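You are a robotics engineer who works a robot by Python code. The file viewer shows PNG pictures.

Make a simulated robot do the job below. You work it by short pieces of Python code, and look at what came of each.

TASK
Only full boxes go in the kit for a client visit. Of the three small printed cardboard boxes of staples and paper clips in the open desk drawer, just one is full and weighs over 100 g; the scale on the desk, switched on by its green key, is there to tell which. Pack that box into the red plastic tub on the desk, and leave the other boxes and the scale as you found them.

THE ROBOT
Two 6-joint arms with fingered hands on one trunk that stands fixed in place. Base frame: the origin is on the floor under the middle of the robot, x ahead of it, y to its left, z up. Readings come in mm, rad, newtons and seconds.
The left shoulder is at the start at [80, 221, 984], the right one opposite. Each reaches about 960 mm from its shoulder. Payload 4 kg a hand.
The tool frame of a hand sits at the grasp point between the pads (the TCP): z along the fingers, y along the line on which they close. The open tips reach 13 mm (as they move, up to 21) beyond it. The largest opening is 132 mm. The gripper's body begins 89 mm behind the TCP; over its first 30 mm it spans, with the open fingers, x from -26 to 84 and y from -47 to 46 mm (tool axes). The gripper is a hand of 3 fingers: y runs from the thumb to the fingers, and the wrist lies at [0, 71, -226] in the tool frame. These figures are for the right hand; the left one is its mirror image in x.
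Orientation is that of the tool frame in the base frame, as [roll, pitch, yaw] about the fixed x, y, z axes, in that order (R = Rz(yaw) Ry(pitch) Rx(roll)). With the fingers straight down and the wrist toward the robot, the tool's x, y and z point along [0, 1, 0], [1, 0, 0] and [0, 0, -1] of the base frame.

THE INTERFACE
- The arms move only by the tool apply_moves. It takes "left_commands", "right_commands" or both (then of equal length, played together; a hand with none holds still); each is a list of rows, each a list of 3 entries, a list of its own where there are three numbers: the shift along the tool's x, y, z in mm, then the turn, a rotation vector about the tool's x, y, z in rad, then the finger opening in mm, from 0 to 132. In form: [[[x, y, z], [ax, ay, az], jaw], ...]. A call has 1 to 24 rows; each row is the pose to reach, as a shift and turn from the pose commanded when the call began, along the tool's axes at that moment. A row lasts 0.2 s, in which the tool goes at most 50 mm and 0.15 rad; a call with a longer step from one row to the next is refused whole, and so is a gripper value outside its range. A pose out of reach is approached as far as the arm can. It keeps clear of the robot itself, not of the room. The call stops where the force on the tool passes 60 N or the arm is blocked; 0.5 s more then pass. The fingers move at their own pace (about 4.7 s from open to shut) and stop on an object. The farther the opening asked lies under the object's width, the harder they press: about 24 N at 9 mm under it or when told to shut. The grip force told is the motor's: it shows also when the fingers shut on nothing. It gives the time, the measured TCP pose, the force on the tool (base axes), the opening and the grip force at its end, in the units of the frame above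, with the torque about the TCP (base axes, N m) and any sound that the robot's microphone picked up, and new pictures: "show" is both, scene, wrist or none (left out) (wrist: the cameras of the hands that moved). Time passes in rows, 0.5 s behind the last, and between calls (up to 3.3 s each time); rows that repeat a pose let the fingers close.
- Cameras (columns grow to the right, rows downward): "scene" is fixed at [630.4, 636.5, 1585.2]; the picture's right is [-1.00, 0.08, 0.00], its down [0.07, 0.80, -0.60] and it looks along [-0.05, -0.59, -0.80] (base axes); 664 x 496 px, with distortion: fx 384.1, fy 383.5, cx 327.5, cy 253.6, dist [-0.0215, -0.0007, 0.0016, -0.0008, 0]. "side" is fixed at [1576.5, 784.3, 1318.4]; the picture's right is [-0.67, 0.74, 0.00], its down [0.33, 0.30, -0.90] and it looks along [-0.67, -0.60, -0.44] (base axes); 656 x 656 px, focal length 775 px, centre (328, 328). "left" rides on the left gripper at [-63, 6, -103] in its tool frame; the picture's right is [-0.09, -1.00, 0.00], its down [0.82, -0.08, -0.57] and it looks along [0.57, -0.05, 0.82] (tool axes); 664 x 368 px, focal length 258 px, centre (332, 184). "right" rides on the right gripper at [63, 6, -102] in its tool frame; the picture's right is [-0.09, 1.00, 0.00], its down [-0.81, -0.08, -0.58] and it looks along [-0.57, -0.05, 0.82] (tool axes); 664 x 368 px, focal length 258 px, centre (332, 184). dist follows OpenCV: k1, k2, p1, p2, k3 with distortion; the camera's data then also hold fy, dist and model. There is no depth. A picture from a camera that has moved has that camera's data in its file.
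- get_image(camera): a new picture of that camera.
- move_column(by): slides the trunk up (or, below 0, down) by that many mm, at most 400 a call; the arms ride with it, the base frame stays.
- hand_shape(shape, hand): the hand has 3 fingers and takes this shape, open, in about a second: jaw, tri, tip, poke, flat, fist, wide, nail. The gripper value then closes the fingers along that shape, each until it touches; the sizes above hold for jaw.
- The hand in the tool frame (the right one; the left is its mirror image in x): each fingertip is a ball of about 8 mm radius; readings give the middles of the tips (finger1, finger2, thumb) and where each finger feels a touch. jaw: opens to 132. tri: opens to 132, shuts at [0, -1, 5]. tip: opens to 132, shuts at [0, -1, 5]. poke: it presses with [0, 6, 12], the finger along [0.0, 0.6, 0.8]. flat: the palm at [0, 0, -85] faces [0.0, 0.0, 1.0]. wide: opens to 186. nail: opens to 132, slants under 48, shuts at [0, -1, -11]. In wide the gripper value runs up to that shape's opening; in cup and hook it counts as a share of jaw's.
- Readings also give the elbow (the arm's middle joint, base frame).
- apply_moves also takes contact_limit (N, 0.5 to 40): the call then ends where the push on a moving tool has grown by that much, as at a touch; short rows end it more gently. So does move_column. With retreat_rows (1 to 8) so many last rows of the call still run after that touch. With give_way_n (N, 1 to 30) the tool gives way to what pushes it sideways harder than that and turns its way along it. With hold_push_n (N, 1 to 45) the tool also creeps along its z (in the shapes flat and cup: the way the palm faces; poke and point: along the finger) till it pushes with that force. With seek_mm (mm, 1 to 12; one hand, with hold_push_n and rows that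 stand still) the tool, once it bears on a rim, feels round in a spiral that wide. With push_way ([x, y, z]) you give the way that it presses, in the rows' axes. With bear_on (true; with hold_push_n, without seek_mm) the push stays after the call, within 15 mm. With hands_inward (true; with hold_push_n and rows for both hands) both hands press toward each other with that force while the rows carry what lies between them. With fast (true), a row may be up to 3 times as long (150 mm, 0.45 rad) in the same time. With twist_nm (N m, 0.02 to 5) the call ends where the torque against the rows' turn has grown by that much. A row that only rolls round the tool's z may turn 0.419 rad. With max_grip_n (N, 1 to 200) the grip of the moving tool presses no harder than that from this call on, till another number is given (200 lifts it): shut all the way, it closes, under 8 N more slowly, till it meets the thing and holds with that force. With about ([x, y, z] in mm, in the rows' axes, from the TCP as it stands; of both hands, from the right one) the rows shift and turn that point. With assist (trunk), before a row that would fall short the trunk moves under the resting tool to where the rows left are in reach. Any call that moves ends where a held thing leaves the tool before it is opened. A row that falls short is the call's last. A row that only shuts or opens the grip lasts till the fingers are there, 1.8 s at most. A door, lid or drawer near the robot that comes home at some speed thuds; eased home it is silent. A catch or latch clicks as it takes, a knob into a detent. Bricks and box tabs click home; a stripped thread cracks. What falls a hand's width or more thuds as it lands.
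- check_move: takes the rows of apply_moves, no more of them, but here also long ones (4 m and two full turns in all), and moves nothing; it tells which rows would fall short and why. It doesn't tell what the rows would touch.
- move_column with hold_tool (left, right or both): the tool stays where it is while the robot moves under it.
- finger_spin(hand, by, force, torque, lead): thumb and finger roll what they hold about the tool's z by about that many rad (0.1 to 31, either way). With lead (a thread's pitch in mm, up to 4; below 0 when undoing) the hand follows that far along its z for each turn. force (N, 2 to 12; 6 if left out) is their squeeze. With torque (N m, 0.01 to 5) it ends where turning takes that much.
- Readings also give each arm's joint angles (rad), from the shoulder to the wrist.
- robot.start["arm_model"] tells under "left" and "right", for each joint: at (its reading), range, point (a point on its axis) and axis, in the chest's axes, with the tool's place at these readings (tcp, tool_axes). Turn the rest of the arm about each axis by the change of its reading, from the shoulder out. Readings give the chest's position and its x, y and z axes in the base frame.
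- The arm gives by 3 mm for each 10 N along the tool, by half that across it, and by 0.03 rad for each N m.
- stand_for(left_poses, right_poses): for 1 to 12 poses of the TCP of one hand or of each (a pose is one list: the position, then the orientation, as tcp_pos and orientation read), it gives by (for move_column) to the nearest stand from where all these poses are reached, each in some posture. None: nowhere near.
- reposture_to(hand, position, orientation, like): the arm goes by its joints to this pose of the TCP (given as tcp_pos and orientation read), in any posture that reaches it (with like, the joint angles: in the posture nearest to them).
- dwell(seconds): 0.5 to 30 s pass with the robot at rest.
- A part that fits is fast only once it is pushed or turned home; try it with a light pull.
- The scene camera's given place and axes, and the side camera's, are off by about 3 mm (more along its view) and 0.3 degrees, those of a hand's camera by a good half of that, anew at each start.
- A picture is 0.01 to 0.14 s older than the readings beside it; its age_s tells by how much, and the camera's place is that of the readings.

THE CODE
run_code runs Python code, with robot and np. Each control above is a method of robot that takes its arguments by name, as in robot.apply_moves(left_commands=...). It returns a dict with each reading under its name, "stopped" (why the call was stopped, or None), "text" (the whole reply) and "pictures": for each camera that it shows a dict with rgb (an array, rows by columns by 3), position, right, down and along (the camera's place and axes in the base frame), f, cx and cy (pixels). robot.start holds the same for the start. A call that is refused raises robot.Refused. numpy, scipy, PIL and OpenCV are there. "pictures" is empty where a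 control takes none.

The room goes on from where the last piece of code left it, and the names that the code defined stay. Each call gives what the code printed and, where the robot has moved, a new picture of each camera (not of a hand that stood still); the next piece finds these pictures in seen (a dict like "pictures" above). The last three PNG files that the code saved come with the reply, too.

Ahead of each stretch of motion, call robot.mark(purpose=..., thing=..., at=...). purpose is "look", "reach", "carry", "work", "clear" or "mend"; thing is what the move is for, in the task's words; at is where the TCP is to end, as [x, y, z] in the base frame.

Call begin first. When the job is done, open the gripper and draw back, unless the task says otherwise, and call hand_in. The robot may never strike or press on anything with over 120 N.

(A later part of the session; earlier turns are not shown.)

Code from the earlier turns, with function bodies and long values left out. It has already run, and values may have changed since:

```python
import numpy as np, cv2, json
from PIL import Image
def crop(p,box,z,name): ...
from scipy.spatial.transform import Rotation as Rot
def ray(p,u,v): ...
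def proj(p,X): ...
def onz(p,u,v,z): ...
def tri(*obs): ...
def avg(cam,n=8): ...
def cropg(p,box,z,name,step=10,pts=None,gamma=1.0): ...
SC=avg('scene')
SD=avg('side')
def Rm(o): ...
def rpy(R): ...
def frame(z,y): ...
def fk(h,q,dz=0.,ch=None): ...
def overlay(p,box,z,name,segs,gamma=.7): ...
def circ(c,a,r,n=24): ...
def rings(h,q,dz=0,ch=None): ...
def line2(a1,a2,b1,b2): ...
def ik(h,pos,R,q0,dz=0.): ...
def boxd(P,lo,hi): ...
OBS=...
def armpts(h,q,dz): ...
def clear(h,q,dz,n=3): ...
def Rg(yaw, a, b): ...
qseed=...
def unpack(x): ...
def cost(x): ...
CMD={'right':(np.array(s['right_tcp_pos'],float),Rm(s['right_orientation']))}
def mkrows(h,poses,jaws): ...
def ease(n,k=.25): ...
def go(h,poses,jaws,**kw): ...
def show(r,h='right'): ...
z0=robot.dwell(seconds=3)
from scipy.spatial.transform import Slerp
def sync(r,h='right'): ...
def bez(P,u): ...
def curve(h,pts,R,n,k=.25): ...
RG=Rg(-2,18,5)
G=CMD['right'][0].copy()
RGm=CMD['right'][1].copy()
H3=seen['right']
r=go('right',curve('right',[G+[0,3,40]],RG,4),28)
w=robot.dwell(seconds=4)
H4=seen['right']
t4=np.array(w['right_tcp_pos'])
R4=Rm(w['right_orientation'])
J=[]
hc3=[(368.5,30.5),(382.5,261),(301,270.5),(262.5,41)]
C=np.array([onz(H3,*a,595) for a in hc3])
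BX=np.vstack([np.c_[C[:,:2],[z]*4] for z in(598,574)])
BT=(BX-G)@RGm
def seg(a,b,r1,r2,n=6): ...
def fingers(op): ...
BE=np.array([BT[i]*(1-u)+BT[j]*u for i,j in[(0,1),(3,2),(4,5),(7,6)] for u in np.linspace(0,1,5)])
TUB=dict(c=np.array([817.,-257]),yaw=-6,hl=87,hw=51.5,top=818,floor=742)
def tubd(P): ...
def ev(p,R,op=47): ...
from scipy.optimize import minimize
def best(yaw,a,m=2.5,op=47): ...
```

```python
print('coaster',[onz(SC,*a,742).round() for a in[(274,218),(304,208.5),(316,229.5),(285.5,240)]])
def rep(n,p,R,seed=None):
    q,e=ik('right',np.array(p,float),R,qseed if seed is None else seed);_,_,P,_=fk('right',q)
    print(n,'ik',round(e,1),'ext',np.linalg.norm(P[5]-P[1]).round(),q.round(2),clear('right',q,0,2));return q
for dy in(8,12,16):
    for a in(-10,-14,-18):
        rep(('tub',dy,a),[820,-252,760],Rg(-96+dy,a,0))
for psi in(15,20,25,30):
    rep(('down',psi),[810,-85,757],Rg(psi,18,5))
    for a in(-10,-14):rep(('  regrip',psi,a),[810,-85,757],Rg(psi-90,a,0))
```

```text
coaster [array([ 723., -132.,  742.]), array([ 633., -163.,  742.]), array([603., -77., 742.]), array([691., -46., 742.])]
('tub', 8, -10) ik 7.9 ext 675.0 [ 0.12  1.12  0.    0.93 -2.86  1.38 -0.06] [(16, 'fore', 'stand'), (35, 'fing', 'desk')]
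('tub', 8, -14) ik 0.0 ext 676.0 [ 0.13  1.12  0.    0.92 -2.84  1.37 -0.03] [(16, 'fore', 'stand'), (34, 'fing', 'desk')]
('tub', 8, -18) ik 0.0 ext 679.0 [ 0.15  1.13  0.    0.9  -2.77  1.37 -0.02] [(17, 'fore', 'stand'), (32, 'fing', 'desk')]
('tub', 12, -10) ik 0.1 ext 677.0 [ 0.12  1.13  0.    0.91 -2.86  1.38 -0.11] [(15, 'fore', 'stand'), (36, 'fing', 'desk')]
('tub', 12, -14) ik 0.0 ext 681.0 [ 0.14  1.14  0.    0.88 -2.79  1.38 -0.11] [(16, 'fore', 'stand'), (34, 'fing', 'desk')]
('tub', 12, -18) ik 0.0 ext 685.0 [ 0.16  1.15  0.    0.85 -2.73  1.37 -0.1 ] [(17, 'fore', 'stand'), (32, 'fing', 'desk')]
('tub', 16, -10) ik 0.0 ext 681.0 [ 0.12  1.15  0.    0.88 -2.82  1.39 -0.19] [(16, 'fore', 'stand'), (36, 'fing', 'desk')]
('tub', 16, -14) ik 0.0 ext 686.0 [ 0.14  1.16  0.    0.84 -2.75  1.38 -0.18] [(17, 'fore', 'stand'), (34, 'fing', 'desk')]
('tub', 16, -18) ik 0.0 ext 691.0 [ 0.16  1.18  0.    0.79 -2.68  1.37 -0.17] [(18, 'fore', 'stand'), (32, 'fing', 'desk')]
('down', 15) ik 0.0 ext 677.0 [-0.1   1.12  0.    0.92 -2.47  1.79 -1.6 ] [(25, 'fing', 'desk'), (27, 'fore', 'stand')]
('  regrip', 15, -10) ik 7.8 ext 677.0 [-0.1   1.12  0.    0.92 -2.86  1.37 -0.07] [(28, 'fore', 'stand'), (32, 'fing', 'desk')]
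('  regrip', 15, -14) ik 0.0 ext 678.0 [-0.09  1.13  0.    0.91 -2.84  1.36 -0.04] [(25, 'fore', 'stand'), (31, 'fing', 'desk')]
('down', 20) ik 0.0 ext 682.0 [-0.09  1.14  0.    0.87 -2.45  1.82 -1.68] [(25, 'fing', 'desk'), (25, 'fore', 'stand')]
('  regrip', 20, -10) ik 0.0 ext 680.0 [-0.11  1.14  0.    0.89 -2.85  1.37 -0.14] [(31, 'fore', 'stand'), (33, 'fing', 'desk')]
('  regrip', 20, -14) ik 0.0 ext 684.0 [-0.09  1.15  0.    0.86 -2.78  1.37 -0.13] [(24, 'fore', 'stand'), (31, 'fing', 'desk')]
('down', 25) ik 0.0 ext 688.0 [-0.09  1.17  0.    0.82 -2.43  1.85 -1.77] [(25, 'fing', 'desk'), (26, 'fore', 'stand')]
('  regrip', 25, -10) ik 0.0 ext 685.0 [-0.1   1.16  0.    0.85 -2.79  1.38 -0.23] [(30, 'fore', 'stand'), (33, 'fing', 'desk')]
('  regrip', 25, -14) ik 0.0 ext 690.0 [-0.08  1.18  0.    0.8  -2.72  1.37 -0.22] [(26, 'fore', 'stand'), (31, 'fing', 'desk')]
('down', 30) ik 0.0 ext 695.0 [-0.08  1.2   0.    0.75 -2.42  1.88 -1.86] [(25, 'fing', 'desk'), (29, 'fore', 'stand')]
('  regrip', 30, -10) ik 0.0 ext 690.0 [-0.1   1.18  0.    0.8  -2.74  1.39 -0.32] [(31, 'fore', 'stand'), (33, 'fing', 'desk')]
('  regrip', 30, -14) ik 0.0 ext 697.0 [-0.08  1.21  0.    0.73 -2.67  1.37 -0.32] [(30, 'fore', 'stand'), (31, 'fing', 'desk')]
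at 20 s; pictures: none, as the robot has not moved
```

```python
OBS['tub']=([722,-320,738],[917,-192,820])
def audit(poses,q,held=None,op=41):
    for p,R in poses:
        q,e=ik('right',p,R,q);F=fingers(min(op,60))
        hb='' if held is None else min((round(float(boxd(p+held@R.T,*b).min())),k) for k,b in OBS.items())
        print(p.round(),round(e,1),q[4:6].round(2),clear('right',q,0,2),hb)
    return q
sync(w);RD=Rg(22,18,5);D=np.array([810,-85,757.])
path=curve('right',[[795,80,770],[802,60,860],[810,-85,860],D+[0,0,11]],RD,15)
qd=audit(path,np.array(w['right_joint angles']),BE)
print(robot.check_move(right_commands=mkrows('right',path+[(D,RD)],28))['text'])
```

```text
[793.  59. 639.] 0.0 [-2.66  1.32] [(9, 'fing', 'desk'), (20, 'body', 'desk')] (15, 'wall')
[793.  61. 654.] 0.0 [-2.66  1.35] [(5, 'fing', 'desk'), (22, 'body', 'desk')] (16, 'wall')
[794.  63. 677.] 0.0 [-2.65  1.4 ] [(7, 'fing', 'desk'), (27, 'body', 'desk')] (17, 'wall')
[795.  65. 705.] 0.0 [-2.64  1.45] [(9, 'fing', 'desk'), (48, 'body', 'desk')] (25, 'wall')
[796.  63. 733.] 0.0 [-2.62  1.51] [(20, 'fing', 'desk'), (72, 'fore', 'desk')] (38, 'desk')
[797.  58. 760.] 0.0 [-2.6   1.56] [(38, 'fing', 'desk'), (82, 'fore', 'desk')] (31, 'desk')
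[799.  47. 786.] 0.0 [-2.58  1.62] [(62, 'fing', 'desk'), (95, 'fore', 'desk')] (35, 'desk')
[801.  31. 808.] 0.0 [-2.55  1.68] [(84, 'fing', 'desk'), (106, 'fore', 'stand')] (51, 'desk')
[803.   8. 824.] 0.0 [-2.53  1.74] [(95, 'fore', 'stand'), (99, 'fing', 'desk')] (66, 'desk')
[806. -19. 830.] 0.0 [-2.5   1.79] [(83, 'fore', 'stand'), (100, 'fing', 'desk')] (72, 'desk')
[808. -46. 826.] 0.0 [-2.47  1.83] [(67, 'fore', 'stand'), (94, 'fing', 'desk')] (68, 'desk')
[809. -69. 810.] 0.0 [-2.45  1.85] [(51, 'fore', 'stand'), (66, 'fing', 'tub')] (53, 'desk')
[810. -81. 791.] 0.0 [-2.44  1.86] [(40, 'fore', 'stand'), (47, 'fing', 'tub')] (33, 'desk')
[810. -85. 776.] 0.0 [-2.44  1.85] [(35, 'fore', 'stand'), (42, 'fing', 'tub')] (18, 'desk')
[810. -85. 768.] 0.0 [-2.44  1.85] [(30, 'fore', 'stand'), (36, 'fing', 'desk')] (10, 'desk')
every row is in reach
right fingertips at the last pose, as now bent (base frame): [[834.0, -107.0, 758.0], [813.0, -115.0, 750.0], [804.0, -61.0, 751.0]]
at 20 s; pictures: scene, side
```

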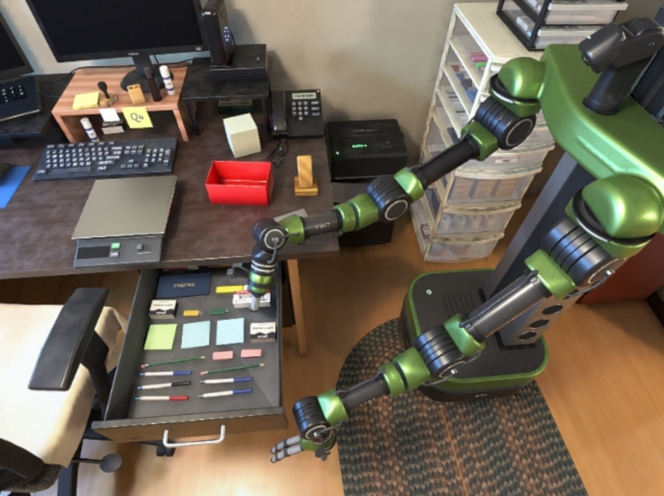

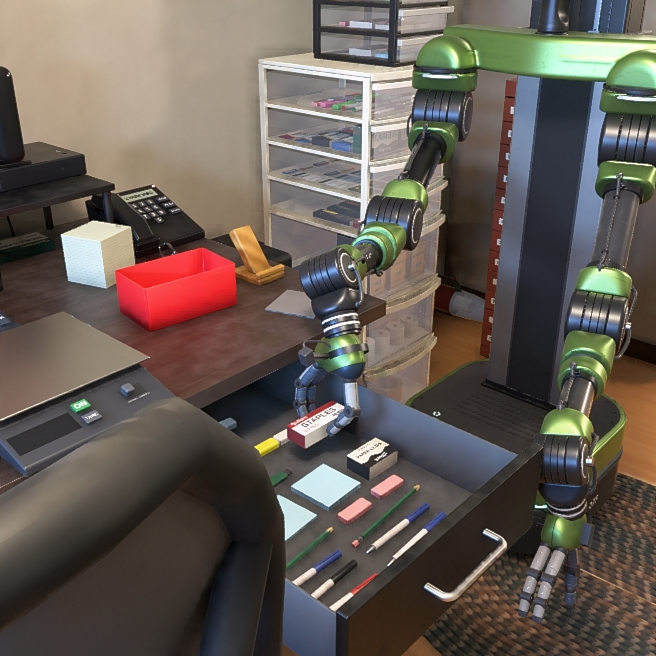

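```python
path=curve('right',[[800,105,730],[802,70,860],[810,-85,850],D+[0,0,11]],RD,15)
robot.mark(purpose='carry',thing='full box of staples',at=D.tolist())
r=go('right',path,28)
if not r['stopped']:
    r=go('right',curve('right',[D+[0,0,-4]],RD,5),28,contact_limit=3)
```

```text
time_s: 23.2
right_tcp_pos: [812.6, -84.2, 768.8]
right_orientation: [3.053, -0.319, 0.382]
right_force: [0.3, -0.2, -1.3]
right_moment: [-0.02, 0.03, 0.01]
right_opening: 40.8
right_grasp_force: 11.9
right_shape: jaw
right_fingertips: [[11.8, 27.7, 5.0], [-11.8, 28.3, 5.1], [-0.2, -26.2, 2.4]]
right_touch: [[12.3, 21.9, 4.5], [-12.4, 21.9, 4.4], [-0.5, -19.4, 1.8]]
right_joint angles: [-0.099, 1.19, 0.0, 0.791, -2.452, 1.806, -1.726]
right_elbow: [440.5, -185.9, 881.5]
right joints allow a turn about the tool's z of: [1.222, -0.524]
trunk travel left (down, up): [-237.0, 603.0]
chest position: [-4.2, -6.9, 987.8]
chest axes: [[1.0, -0.0001, 0.0041], [0.0, 1.0, 0.0075], [-0.0041, -0.0075, 1.0]]
time_s: 24.8
right_tcp_pos: [812.9, -84.5, 758.0]
right_orientation: [3.053, -0.319, 0.382]
right_force: [0.3, -0.3, -0.8]
right_moment: [-0.01, 0.0, -0.01]
right_opening: 41.1
right_grasp_force: 12.0
right_shape: jaw
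right_fingertips: [[11.8, 27.7, 5.0], [-11.8, 28.3, 5.1], [-0.2, -26.2, 2.4]]
right_touch: [[12.1, 22.2, 3.6], [-11.0, 21.4, 3.6], [0.2, -20.0, 2.8]]
right_joint angles: [-0.099, 1.18, 0.0, 0.785, -2.456, 1.796, -1.733]
right_elbow: [439.3, -183.6, 873.4]
right joints allow a turn about the tool's z of: [1.222, -0.524]
trunk travel left (down, up): [-236.0, 604.0]
chest position: [-4.2, -6.9, 987.7]
chest axes: [[1.0, 0.0, 0.0042], [0.0, 1.0, 0.0075], [-0.0042, -0.0075, 1.0]]
stopped in row 5 (right hand): the force on the tool changed by as much as was asked; the commanded pose now lies on the row's line, as far along as the tool got
at 25 s; pictures: scene, right, side
```

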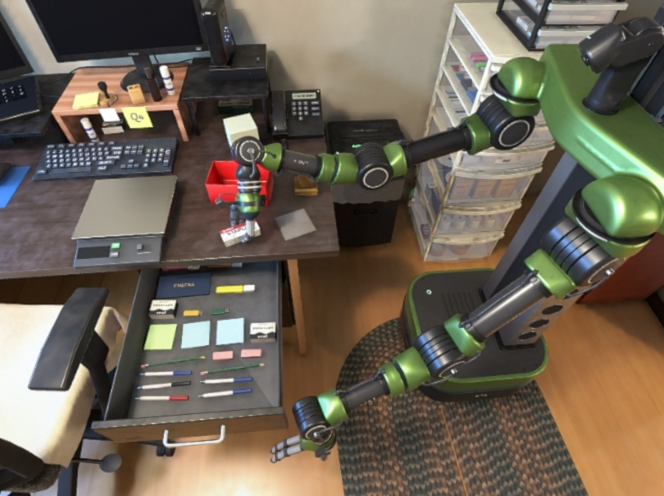

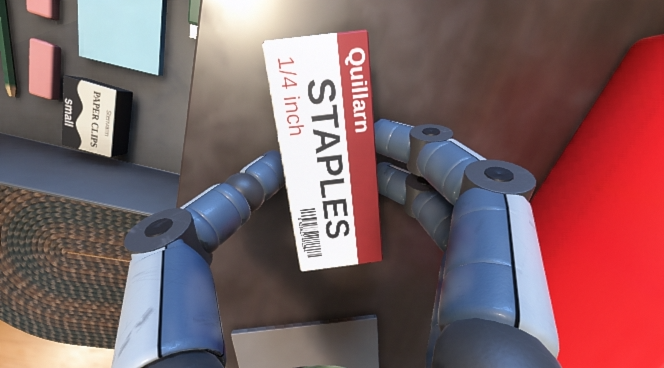

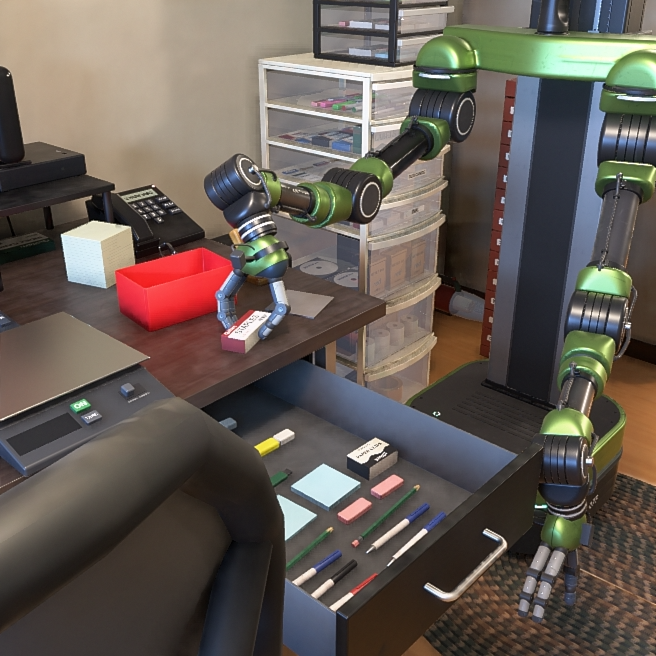

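```python
sync(r);t5,R5=CMD['right'];B5=t5+BT@R5.T;bc=B5.mean(0);e=B5[0]-B5[1]+B5[3]-B5[2];by=np.degrees(np.arctan2(e[1],e[0]));print(bc.round(1),by,B5[4:,2].round(1))
RL=Rg(by-90,-13,0);G2=np.array([bc[0],bc[1],755.])-RL@[0,0,5];print(G2.round(1))
sl=Slerp([0,1],Rot.from_matrix([R5,RL]))
ups=[0,4,12,22,30,35]+[37]*9+[35,32];us=np.r_[0,0,0,0,ease(13,.15)]
path=[(t5*(1-u)+G2*u+[0,0,h],sl(min(u,1)).as_matrix()) for h,u in zip(ups,us)]
print(max(Rot.from_matrix(a[1]@b[1].T).magnitude() for a,b in zip(path,path[1:])))
audit(path,np.array(r['right_joint angles']))
print(robot.check_move(right_commands=mkrows('right',path+[(G2,RL)],120))['text'])
```

```text
[815.1 -83.6 752.5] 21.459160140397636 [740.7 740.3 740.3 740.7]
[815.5 -84.6 759.9]
0.14147323700063288
[813. -84. 758.] 0.0 [-2.44  1.82] [(26, 'fing', 'desk'), (27, 'fore', 'stand')] 
[813. -84. 762.] 0.0 [-2.44  1.83] [(28, 'fore', 'stand'), (30, 'fing', 'desk')] 
[813. -84. 770.] 0.0 [-2.44  1.84] [(33, 'fore', 'stand'), (38, 'fing', 'desk')] 
[813. -84. 780.] 0.0 [-2.44  1.85] [(38, 'fore', 'stand'), (42, 'fing', 'tub')] 
[813. -85. 788.] 0.0 [-2.43  1.83] [(39, 'fore', 'stand'), (43, 'fing', 'tub')] 
[813. -85. 793.] 0.0 [-2.43  1.79] [(40, 'fore', 'stand'), (45, 'fing', 'tub')] 
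[813. -85. 795.] 0.0 [-2.44  1.73] [(41, 'fore', 'stand'), (48, 'fing', 'tub')] 
[814. -85. 796.] 0.0 [-2.45  1.68] [(41, 'fore', 'stand'), (51, 'fing', 'tub')] 
[814. -85. 796.] 0.0 [-2.48  1.63] [(41, 'fore', 'stand'), (48, 'fing', 'tub')] 
[814. -85. 796.] 0.0 [-2.5   1.58] [(42, 'fore', 'stand'), (46, 'fing', 'tub')] 
[814. -85. 796.] 0.0 [-2.53  1.54] [(42, 'fore', 'stand'), (45, 'fing', 'tub')] 
[815. -85. 796.] 0.0 [-2.57  1.5 ] [(42, 'fore', 'stand'), (46, 'fing', 'tub')] 
[815. -85. 796.] 0.0 [-2.62  1.46] [(42, 'fore', 'stand'), (47, 'fing', 'tub')] 
[815. -85. 796.] 0.0 [-2.66  1.44] [(43, 'fore', 'stand'), (49, 'fing', 'tub')] 
[815. -85. 797.] 0.0 [-2.71  1.41] [(43, 'fore', 'stand'), (50, 'cam', 'tub')] 
[815. -85. 795.] 0.0 [-2.76  1.4 ] [(43, 'fore', 'stand'), (44, 'cam', 'tub')] 
[815. -85. 792.] 0.0 [-2.78  1.39] [(40, 'cam', 'tub'), (42, 'fore', 'stand')] 
every row is in reach
right fingertips at the last pose, as now bent (base frame): [[793.0, -105.0, 753.0], [784.0, -83.0, 759.0], [839.0, -75.0, 758.0]]
at 25 s; pictures: scene, side
```

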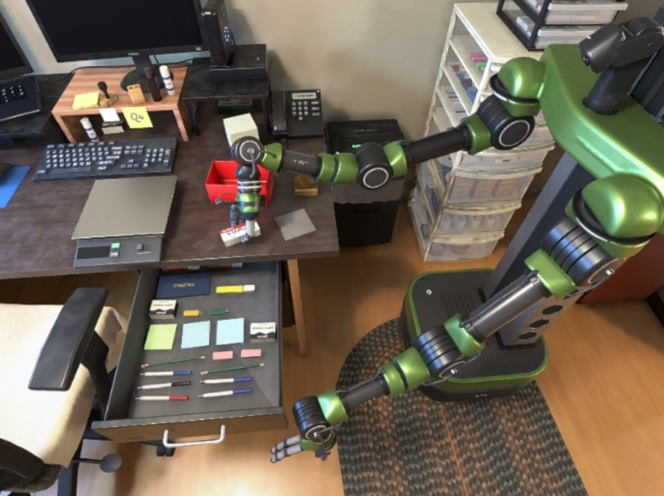

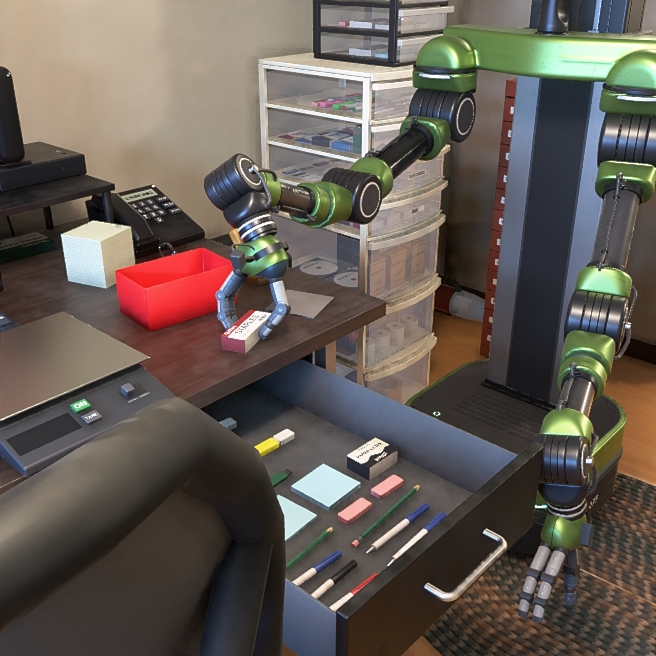

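```python
robot.mark(purpose='reach',thing='full box of staples',at=G2.tolist())
r=go('right',path,[48]+[119]*(len(path)-1))
```

```text
time_s: 29.3
right_tcp_pos: [814.1, -84.0, 792.1]
right_orientation: [3.138, 0.233, -1.193]
right_force: [-0.3, 0.0, -0.1]
right_moment: [0.01, -0.03, -0.01]
right_opening: 120.0
right_grasp_force: 0.1
right_shape: jaw
right_fingertips: [[11.7, 68.0, 6.4], [-11.8, 68.1, 6.2], [-0.2, -68.5, 3.9]]
right_joint angles: [-0.103, 1.255, 0.0, 0.731, -2.789, 1.356, -0.154]
right_elbow: [446.4, -182.9, 901.6]
right joints allow a turn about the tool's z of: [0.0, -0.698]
trunk travel left (down, up): [-236.0, 604.0]
chest position: [-4.2, -6.9, 987.8]
chest axes: [[1.0, 0.0, 0.0042], [0.0, 1.0, 0.0075], [-0.0042, -0.0075, 1.0]]
at 29 s; pictures: scene, right, side
```

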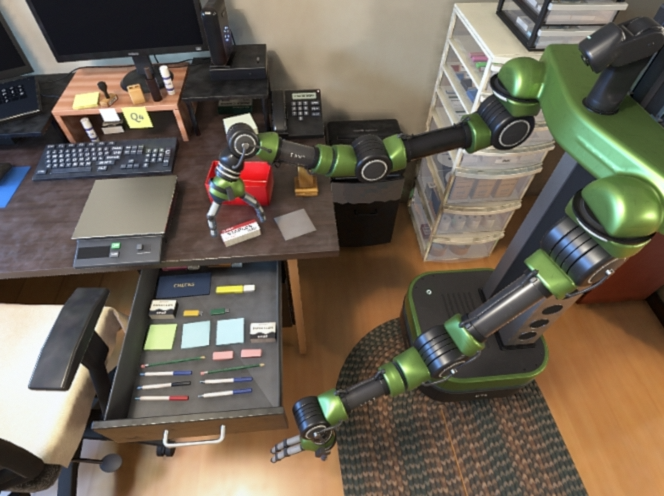

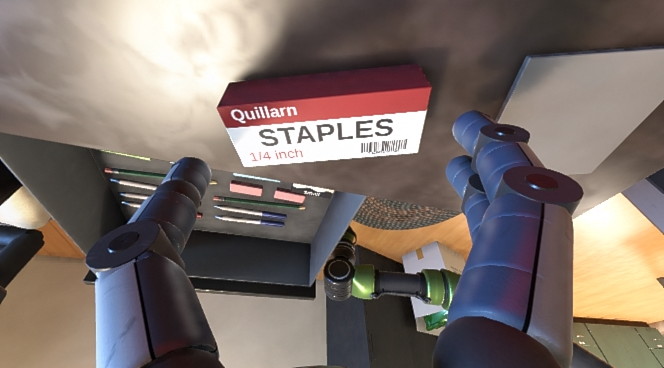

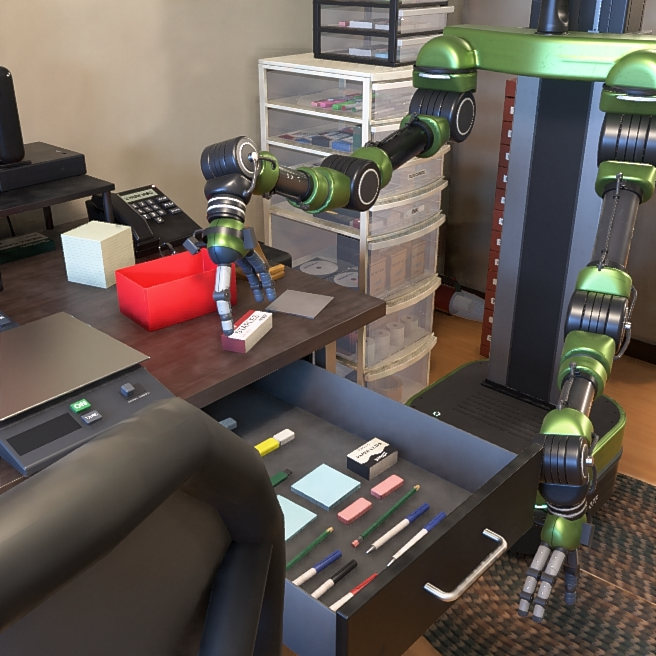

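```python
H6=seen['right']
C=np.array([onz(H6,*a,764) for a in[(217.5,107),(431.5,86.5),(418,151.5),(244,167.5)]]);e=C[0]-C[1]+C[3]-C[2]
print(C.mean(0).round(1),[round(float(np.linalg.norm(C[i]-C[(i+1)%4])),1) for i in range(4)],np.degrees(np.arctan2(e[1],e[0])).round(1))
cropg(seen['side'],(195,260,300,365),8,'a.png',pts=list(B5))
if np.linalg.norm(C.mean(0)[:2]-bc[:2])<5:
    sync(r);G2[:2]+=.4*(C.mean(0)[:2]-bc[:2]);G2[2]+=.5
    robot.mark(purpose='reach',thing='full box of staples',at=G2.tolist())
    r=go('right',curve('right',[G2],RL,4),116,contact_limit=5)
    if not r['stopped']: r=go('right',[(G2,RL)],92,max_grip_n=12)
```

```text
[816.1 -81.9 764. ] [103.1, 40.3, 104.6, 41.6] 22.0
time_s: 31.2
right_tcp_pos: [818.0, -83.6, 760.5]
right_orientation: [-3.136, 0.227, -1.199]
right_force: [0.2, 0.1, -0.1]
right_moment: [-0.03, 0.02, -0.03]
right_opening: 116.8
right_grasp_force: 0.1
right_shape: jaw
right_fingertips: [[12.3, 65.7, 5.8], [-12.1, 65.7, 4.7], [0.2, -66.5, 3.8]]
right_joint angles: [-0.103, 1.204, 0.0, 0.738, -2.791, 1.306, -0.166]
right_elbow: [441.4, -179.1, 883.4]
right joints allow a turn about the tool's z of: [0.0, -0.524]
trunk travel left (down, up): [-236.0, 604.0]
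chest position: [-4.3, -6.9, 987.8]
chest axes: [[1.0, 0.0, 0.0043], [0.0, 1.0, 0.0075], [-0.0043, -0.0075, 1.0]]
time_s: 32.2
right_tcp_pos: [818.3, -83.5, 760.5]
right_orientation: [-3.136, 0.227, -1.199]
right_force: [0.3, 0.3, 0.3]
right_mean force: [0.07, 0.08, 0.08]
right_moment: [-0.02, 0.0, -0.02]
right_opening: 102.4
right_grasp_force: 12.2
right_shape: jaw
right_fingertips: [[12.0, 59.3, 5.6], [-11.8, 59.0, 5.3], [-0.6, -58.0, 4.3]]
right_touch: [[11.0, 52.8, 5.7], [-11.8, 52.8, 5.5], [-0.1, -52.0, 1.6]]
right_joint angles: [-0.103, 1.206, 0.0, 0.737, -2.791, 1.304, -0.168]
right_elbow: [443.5, -181.5, 889.0]
right joints allow a turn about the tool's z of: [0.0, -0.524]
trunk travel left (down, up): [-236.0, 604.0]
chest position: [-4.2, -6.9, 987.8]
chest axes: [[1.0, 0.0, 0.0041], [0.0, 1.0, 0.0075], [-0.0041, -0.0075, 1.0]]
at 32 s; pictures: scene, right, side, a.png
```

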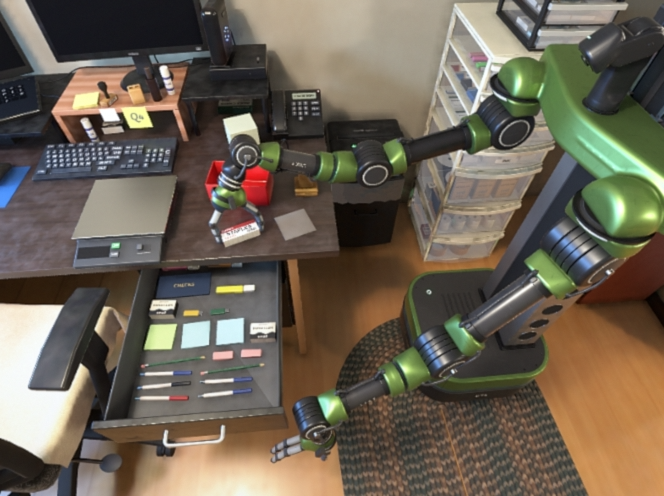

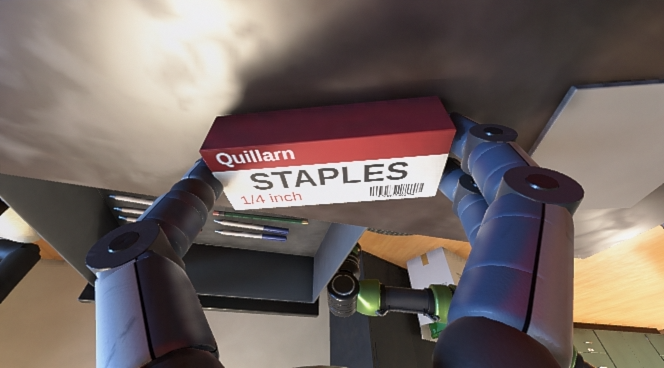

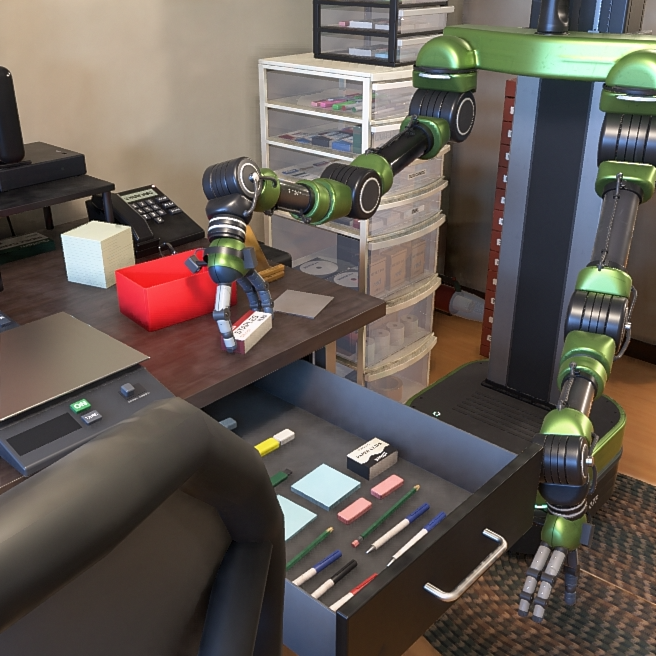

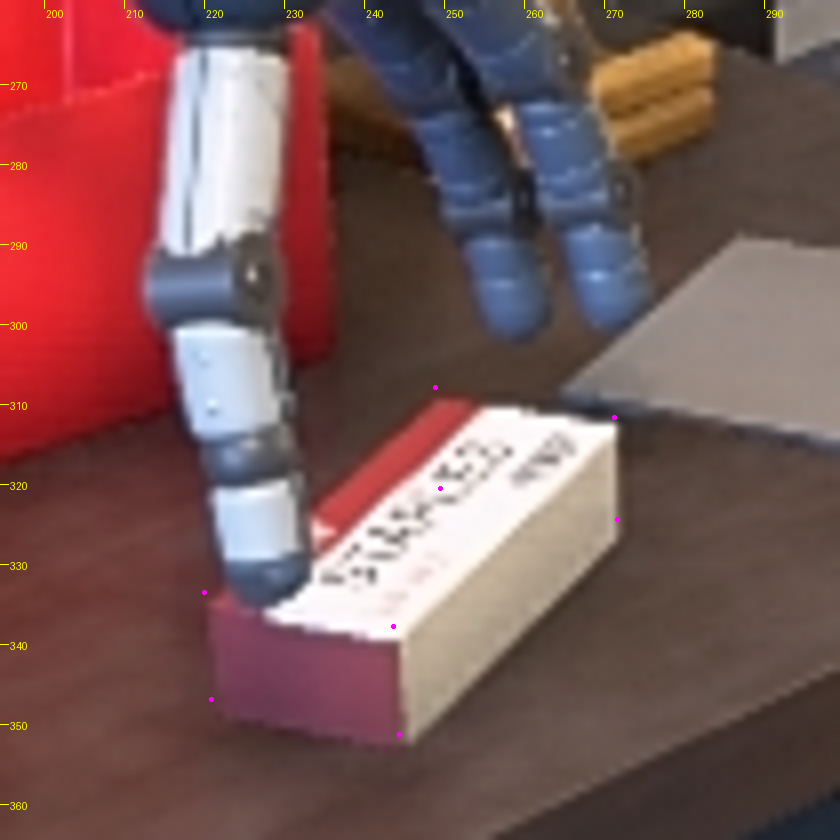

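```python
sync(r);t7,R7=CMD['right'];BT2=(B5+[2,.8,0]-t7)@R7
BE2=np.array([BT2[i]*(1-u)+BT2[j]*u for i,j in[(0,1),(3,2),(4,5),(7,6)] for u in np.linspace(0,1,5)])
RT=Rg(-82,-13,0);T=np.array([814,-253,763.])
path=curve('right',[[818,-80,870],[814,-170,915],[814,-253,900],[814,-253,853]],RT,13)
audit(path,np.array(r['right_joint angles']),BE2)
c=robot.check_move(right_commands=mkrows('right',path+[(T,RT)],92))['text'];print(c)
mc=min(boxd(p+BE2@R.T,*OBS['tub']).min() for p,R in path)
if c.startswith('every row') and mc>10:
    robot.mark(purpose='carry',thing='full box of staples',at=T.tolist())
    r=go('right',path,92)
```

```text
[818. -83. 768.] 0.0 [-2.79  1.35] [(16, 'cam', 'tub'), (35, 'fore', 'stand')] (8, 'desk')
[818. -84. 784.] 0.0 [-2.8   1.37] [(31, 'cam', 'tub'), (40, 'fore', 'stand')] (23, 'desk')
[818. -89. 806.] 0.0 [-2.81  1.4 ] [(45, 'fore', 'stand'), (54, 'cam', 'tub')] (46, 'desk')
[817. -98. 830.] 0.0 [-2.82  1.43] [(55, 'fore', 'stand'), (60, 'fing', 'tub')] (58, 'tub')
[ 817. -112.  850.] 0.0 [-2.82  1.46] [(60, 'fore', 'stand'), (61, 'fing', 'tub')] (46, 'tub')
[ 816. -131.  868.] 0.0 [-2.82  1.49] [(66, 'fing', 'tub'), (66, 'fore', 'stand')] (39, 'tub')
[ 816. -152.  881.] 0.0 [-2.81  1.51] [(71, 'fore', 'stand'), (75, 'fing', 'tub')] (41, 'tub')
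[ 815. -176.  889.] 0.0 [-2.81  1.53] [(75, 'fore', 'stand'), (83, 'fing', 'tub')] (49, 'tub')
[ 815. -201.  891.] 0.0 [-2.8   1.53] [(77, 'fore', 'stand'), (85, 'fing', 'tub')] (51, 'tub')
[ 814. -226.  887.] 0.0 [-2.79  1.53] [(75, 'fore', 'stand'), (81, 'fing', 'tub')] (47, 'tub')
[ 814. -245.  874.] 0.0 [-2.79  1.53] [(68, 'fing', 'tub'), (68, 'fore', 'stand')] (34, 'tub')
[ 814. -252.  861.] 0.0 [-2.79  1.52] [(55, 'fing', 'tub'), (61, 'fore', 'stand')] (21, 'tub')
[ 814. -253.  853.] 0.0 [-2.79  1.51] [(47, 'fing', 'tub'), (58, 'fore', 'stand')] (13, 'tub')
every row is in reach
right fingertips at the last pose, as now bent (base frame): [[756.0, -273.0, 756.0], [753.0, -250.0, 762.0], [870.0, -246.0, 760.0]]
time_s: 35.3
right_tcp_pos: [813.6, -253.7, 854.8]
right_orientation: [3.141, 0.223, -1.431]
right_force: [-0.2, -0.7, -1.5]
right_moment: [-0.01, -0.01, -0.01]
right_opening: 102.3
right_grasp_force: 12.0
right_shape: jaw
right_fingertips: [[12.0, 59.3, 5.6], [-11.8, 59.0, 5.3], [-0.6, -58.0, 4.3]]
right_touch: [[11.5, 53.1, 5.6], [-11.8, 52.0, 6.0], [-0.1, -52.3, 2.2]]
right_joint angles: [0.122, 1.295, 0.0, 0.843, -2.81, 1.491, -0.099]
right_elbow: [449.1, -267.9, 919.3]
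right joints allow a turn about the tool's z of: [0.0, -0.698]
trunk travel left (down, up): [-236.0, 604.0]
chest position: [-3.3, -7.0, 986.8]
chest axes: [[1.0, 0.0, 0.004], [0.0, 1.0, 0.008], [-0.004, -0.008, 1.0]]
at 35 s; pictures: scene, right, side
```

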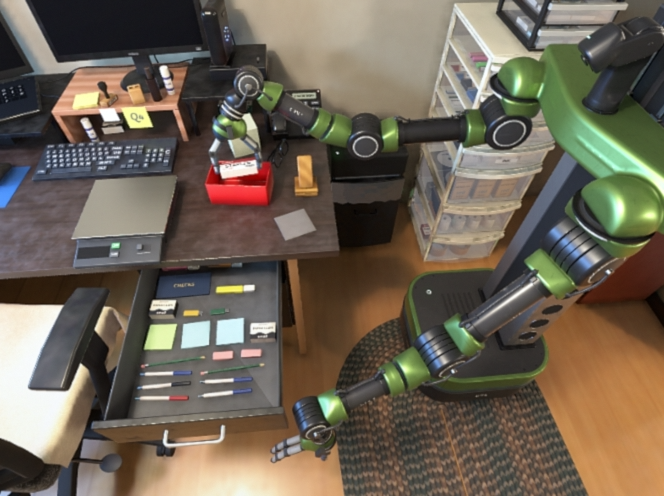

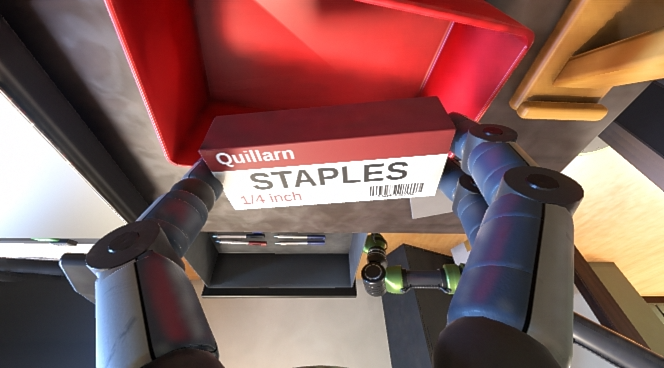

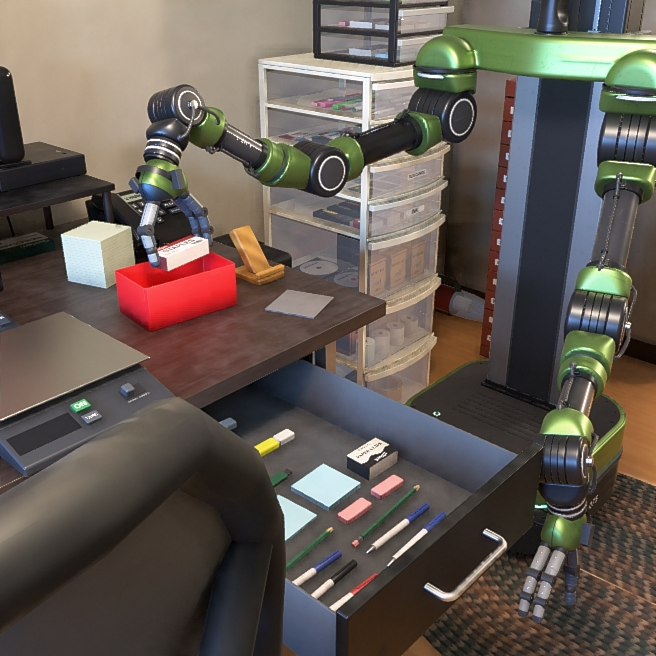

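```python
H8=seen['right']
for z in(816,820):print(z,[onz(H8,*a,z).round(1) for a in[(535,35),(474,120),(172,167),(103,2),(490,8)]])
print(tri((H8,535,35),(SD,201.5-.6,246.7-1.7)),tri((H8,172,167),(SD,145.3-.6,287.5-1.7)))
TUB.update(c=np.array([817.,-257]),top=820)
def fing2(op):
    S=[];k=(op-103)/2
    for x in(-12,12):S+=seg([x,59.5+k,5.5],[x,58+.6*k,-19],8,9)+seg([x,58+.6*k,-19],[x,54,-49],9,10)+seg([x,54,-49],[x,25,-88],10,10)
    S+=seg([0,-59-k,4],[0,-62,-47],10.5,11,8)+seg([0,-62,-47],[0,-34,-90],11,11)
    return np.array(S)
for x in(812,815,818):
    p=np.array([x,-252,763.]);F=fing2(112);d=tubd(p+F[:,:3]@RT.T)-F[:,3]
    print(x,'fingers',d[:36].min().round(1),'thumb',d[36:].min().round(1),'box',tubd(p+BE2@RT.T).min().round(1))
rep('end',[815,-252,763],RT,np.array(r['right_joint angles']))
```

```text
816 [array([ 724.3, -301.7,  816. ]), array([ 731.3, -257. ,  816. ]), array([ 917. , -213.7,  816. ]), array([ 907.3, -305.7,  816. ]), array([ 749.8, -310.9,  816. ])]
820 [array([ 727.3, -302.9,  820. ]), array([ 734.1, -259.6,  820. ]), array([ 913.9, -217.7,  820. ]), array([ 904.4, -306.8,  820. ]), array([ 752.1, -311.7,  820. ])]
(array([ 726.2, -302.5,  820.4]), [1.2, 1.2]) (array([ 912.2, -219.1,  821.7]), [0.4, 0.4])
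812 fingers 8.3 thumb 18.8 box 12.9
815 fingers 10.8 thumb 15.8 box 12.6
818 fingers 11.1 thumb 12.8 box 12.3
end ik 0.0 ext 677.0 [ 0.14  1.13  0.    0.91 -2.79  1.4  -0.13] [(-39, 'fing', 'tub'), (16, 'fore', 'stand')]
at 35 s; pictures: none, as the robot has not moved
```

```python
sync(r);T=np.array([818.5,-256,763.])
robot.mark(purpose='carry',thing='full box of staples',at=T.tolist())
r=go('right',curve('right',[[818.5,-256,840],[818.5,-256,820],T+[0,0,16]],RT,6),92)
if not r['stopped'] and np.linalg.norm(np.array(r['right_force'])-[0,0,-1.55])<2.5:
    r=go('right',curve('right',[T+[0,0,-5]],RT,6),92,contact_limit=3)
```

```text
time_s: 37.5
right_tcp_pos: [817.5, -257.7, 777.1]
right_orientation: [3.141, 0.223, -1.431]
right_force: [0.8, 0.5, -1.4]
right_moment: [0.01, -0.01, 0.01]
right_opening: 102.3
right_grasp_force: 12.1
right_shape: jaw
right_fingertips: [[12.0, 59.3, 5.6], [-11.8, 59.0, 5.3], [-0.6, -58.0, 4.3]]
right_touch: [[11.1, 53.4, 7.4], [-12.2, 53.6, 6.5], [0.1, -52.5, 1.6]]
right_joint angles: [0.127, 1.18, 0.0, 0.85, -2.801, 1.389, -0.14]
right_elbow: [437.8, -267.3, 875.4]
right joints allow a turn about the tool's z of: [0.0, -0.698]
trunk travel left (down, up): [-236.0, 604.0]
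chest position: [-3.3, -7.0, 986.8]
chest axes: [[1.0, 0.0, 0.0041], [0.0, 1.0, 0.0081], [-0.0041, -0.0081, 1.0]]
time_s: 39.3
right_tcp_pos: [816.7, -256.9, 764.1]
right_orientation: [-3.14, 0.223, -1.43]
right_force: [-0.5, -0.3, -1.2]
right_moment: [0.01, -0.06, 0.04]
right_opening: 101.8
right_grasp_force: 11.7
right_shape: jaw
right_fingertips: [[12.0, 59.3, 5.6], [-11.8, 59.0, 5.3], [-0.6, -58.0, 4.3]]
right_touch: [[11.2, 52.5, 6.5], [-11.0, 54.2, 5.0], [-0.5, -52.2, 2.1]]
right_joint angles: [0.129, 1.155, 0.0, 0.859, -2.8, 1.374, -0.147]
right_elbow: [436.0, -269.1, 867.9]
right joints allow a turn about the tool's z of: [0.0, -0.698]
trunk travel left (down, up): [-236.0, 604.0]
chest position: [-3.5, -7.0, 986.7]
chest axes: [[1.0, 0.0, 0.0043], [0.0, 1.0, 0.008], [-0.0043, -0.008, 1.0]]
stopped in row 6 (right hand): the force on the tool changed by as much as was asked; the commanded pose now lies on the row's line, as far along as the tool got
at 39 s; pictures: scene, right, side
```

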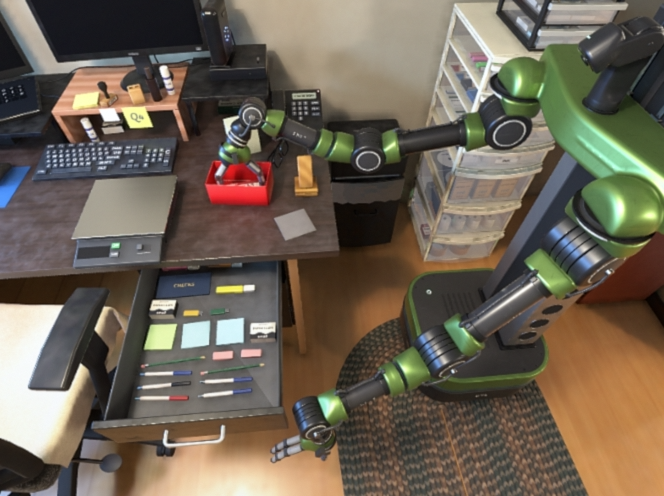

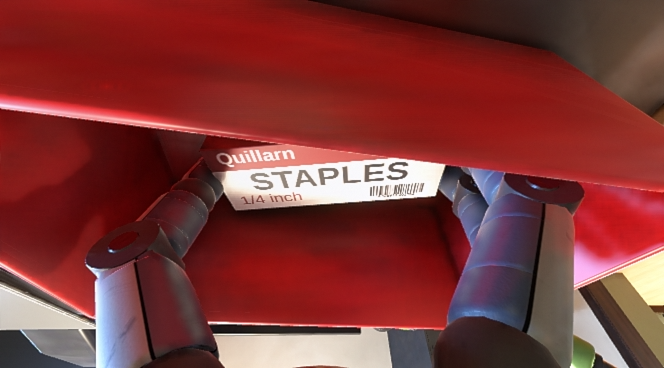

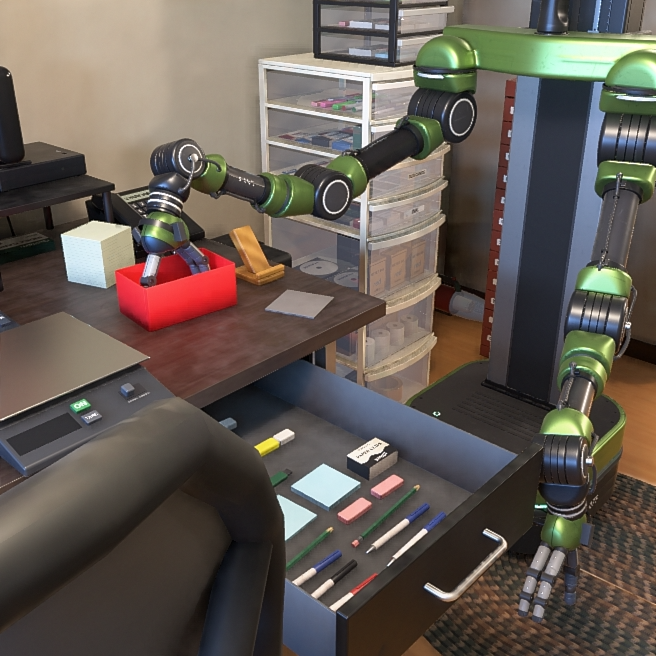

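```python
p0=CMD['right'][0].copy();E=np.array([790,-280,950.])
path=[(p0,CMD['right'][1])]+curve('right',[p0+[1,0,100],p0+[1,0,150],E],RT,9)
c=robot.check_move(right_commands=mkrows('right',path,113))['text'];print(c)
if c.startswith('every row'):
    robot.mark(purpose='clear',thing='full box of staples',at=E.tolist())
    r=go('right',path,[113]*7+[130]*3)
    SCe=avg('scene',4);SDe=avg('side',4)
    Image.fromarray(np.hstack([SC['rgb'][100:450,50:350],SCe['rgb'][100:450,50:350]])).resize((1500,875),Image.BICUBIC).save('a.png')
```

```text
every row is in reach
right fingertips at the last pose, as now bent (base frame): [[735.0, -299.0, 941.0], [732.0, -276.0, 948.0], [849.0, -271.0, 945.0]]
time_s: 42.4
right_tcp_pos: [791.7, -279.9, 950.0]
right_orientation: [3.14, 0.234, -1.43]
right_force: [0.0, -0.4, -0.1]
right_moment: [0.02, -0.02, 0.02]
right_opening: 130.9
right_grasp_force: 0.0
right_shape: jaw
right_fingertips: [[11.5, 73.2, 5.6], [-11.8, 73.4, 5.0], [0.2, -74.8, 4.8]]
right_joint angles: [0.168, 1.445, 0.0, 0.82, -2.775, 1.627, -0.082]
right_elbow: [451.3, -284.9, 975.0]
right joints allow a turn about the tool's z of: [0.0, -0.698]
trunk travel left (down, up): [-236.0, 604.0]
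chest position: [-3.5, -7.1, 986.8]
chest axes: [[1.0, 0.0, 0.0043], [0.0, 1.0, 0.0081], [-0.0043, -0.0081, 1.0]]
at 42 s; pictures: scene, right, side, a.png
```

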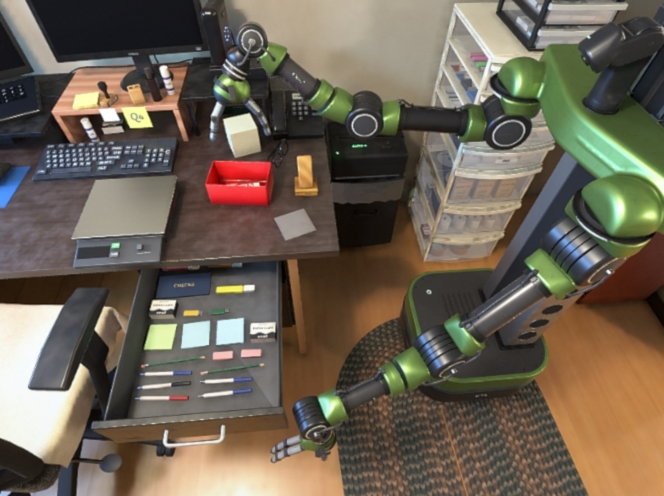

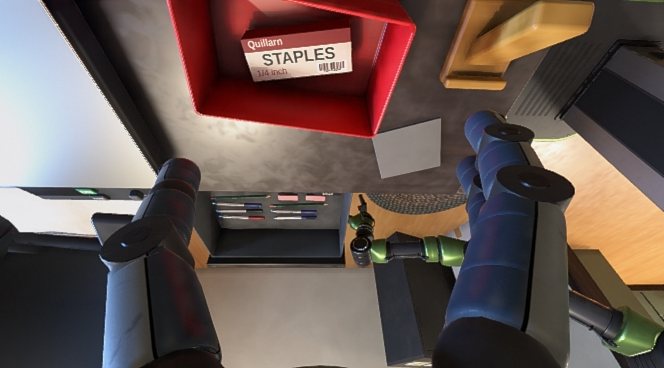

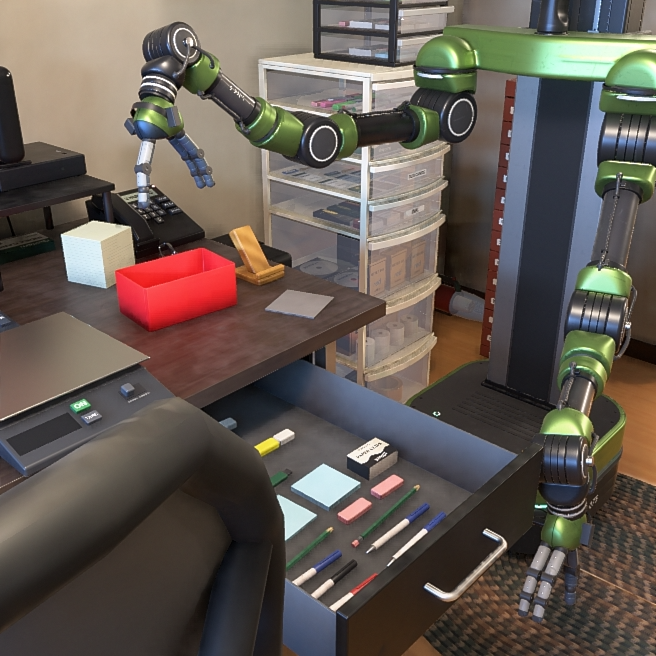

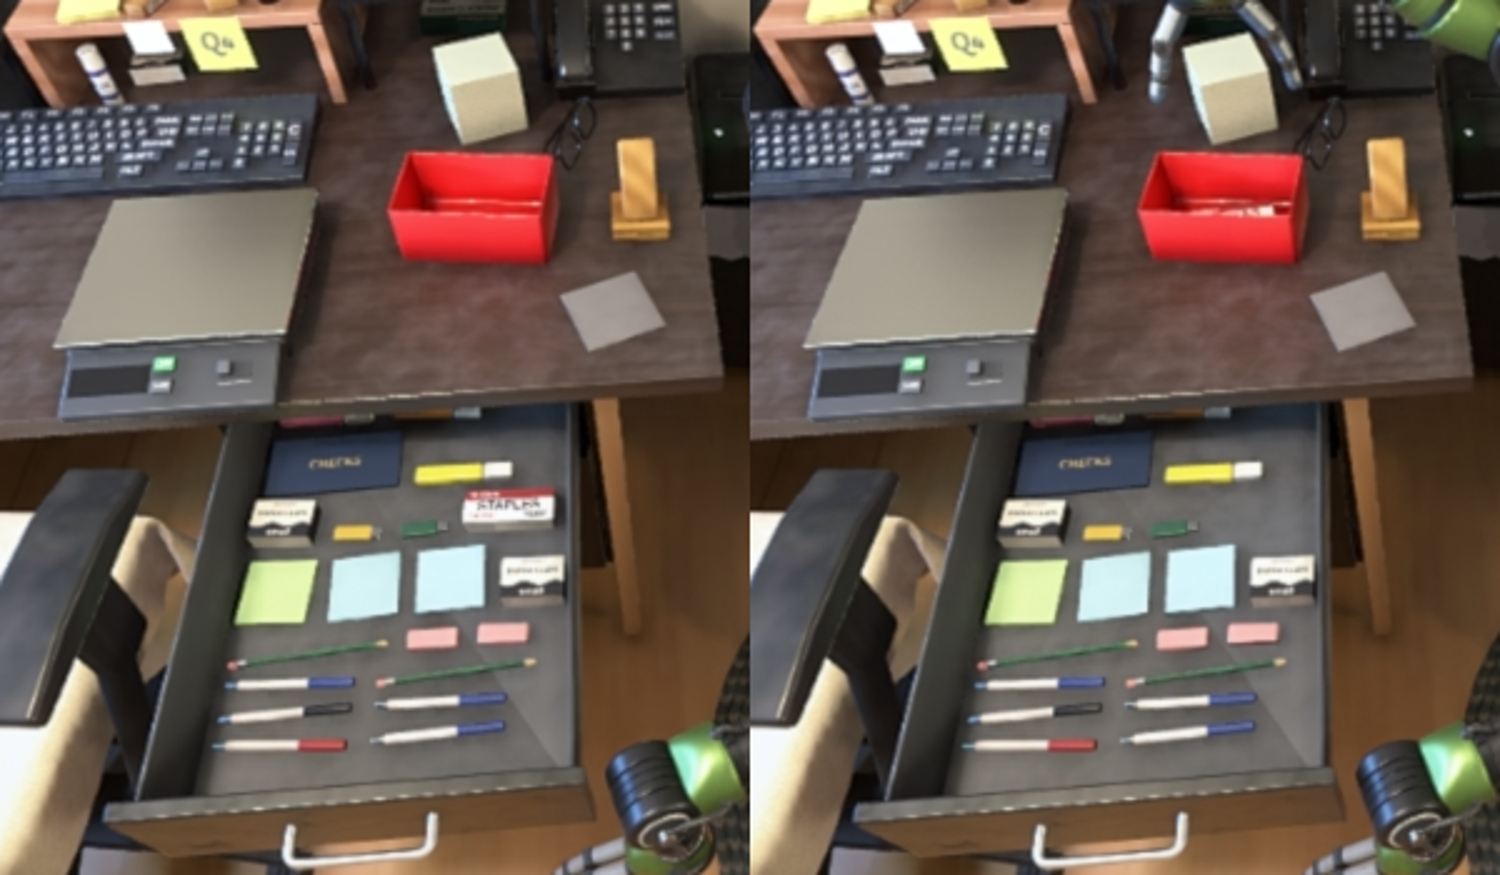

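Request:
hand_in()

```text
Handed in.
```

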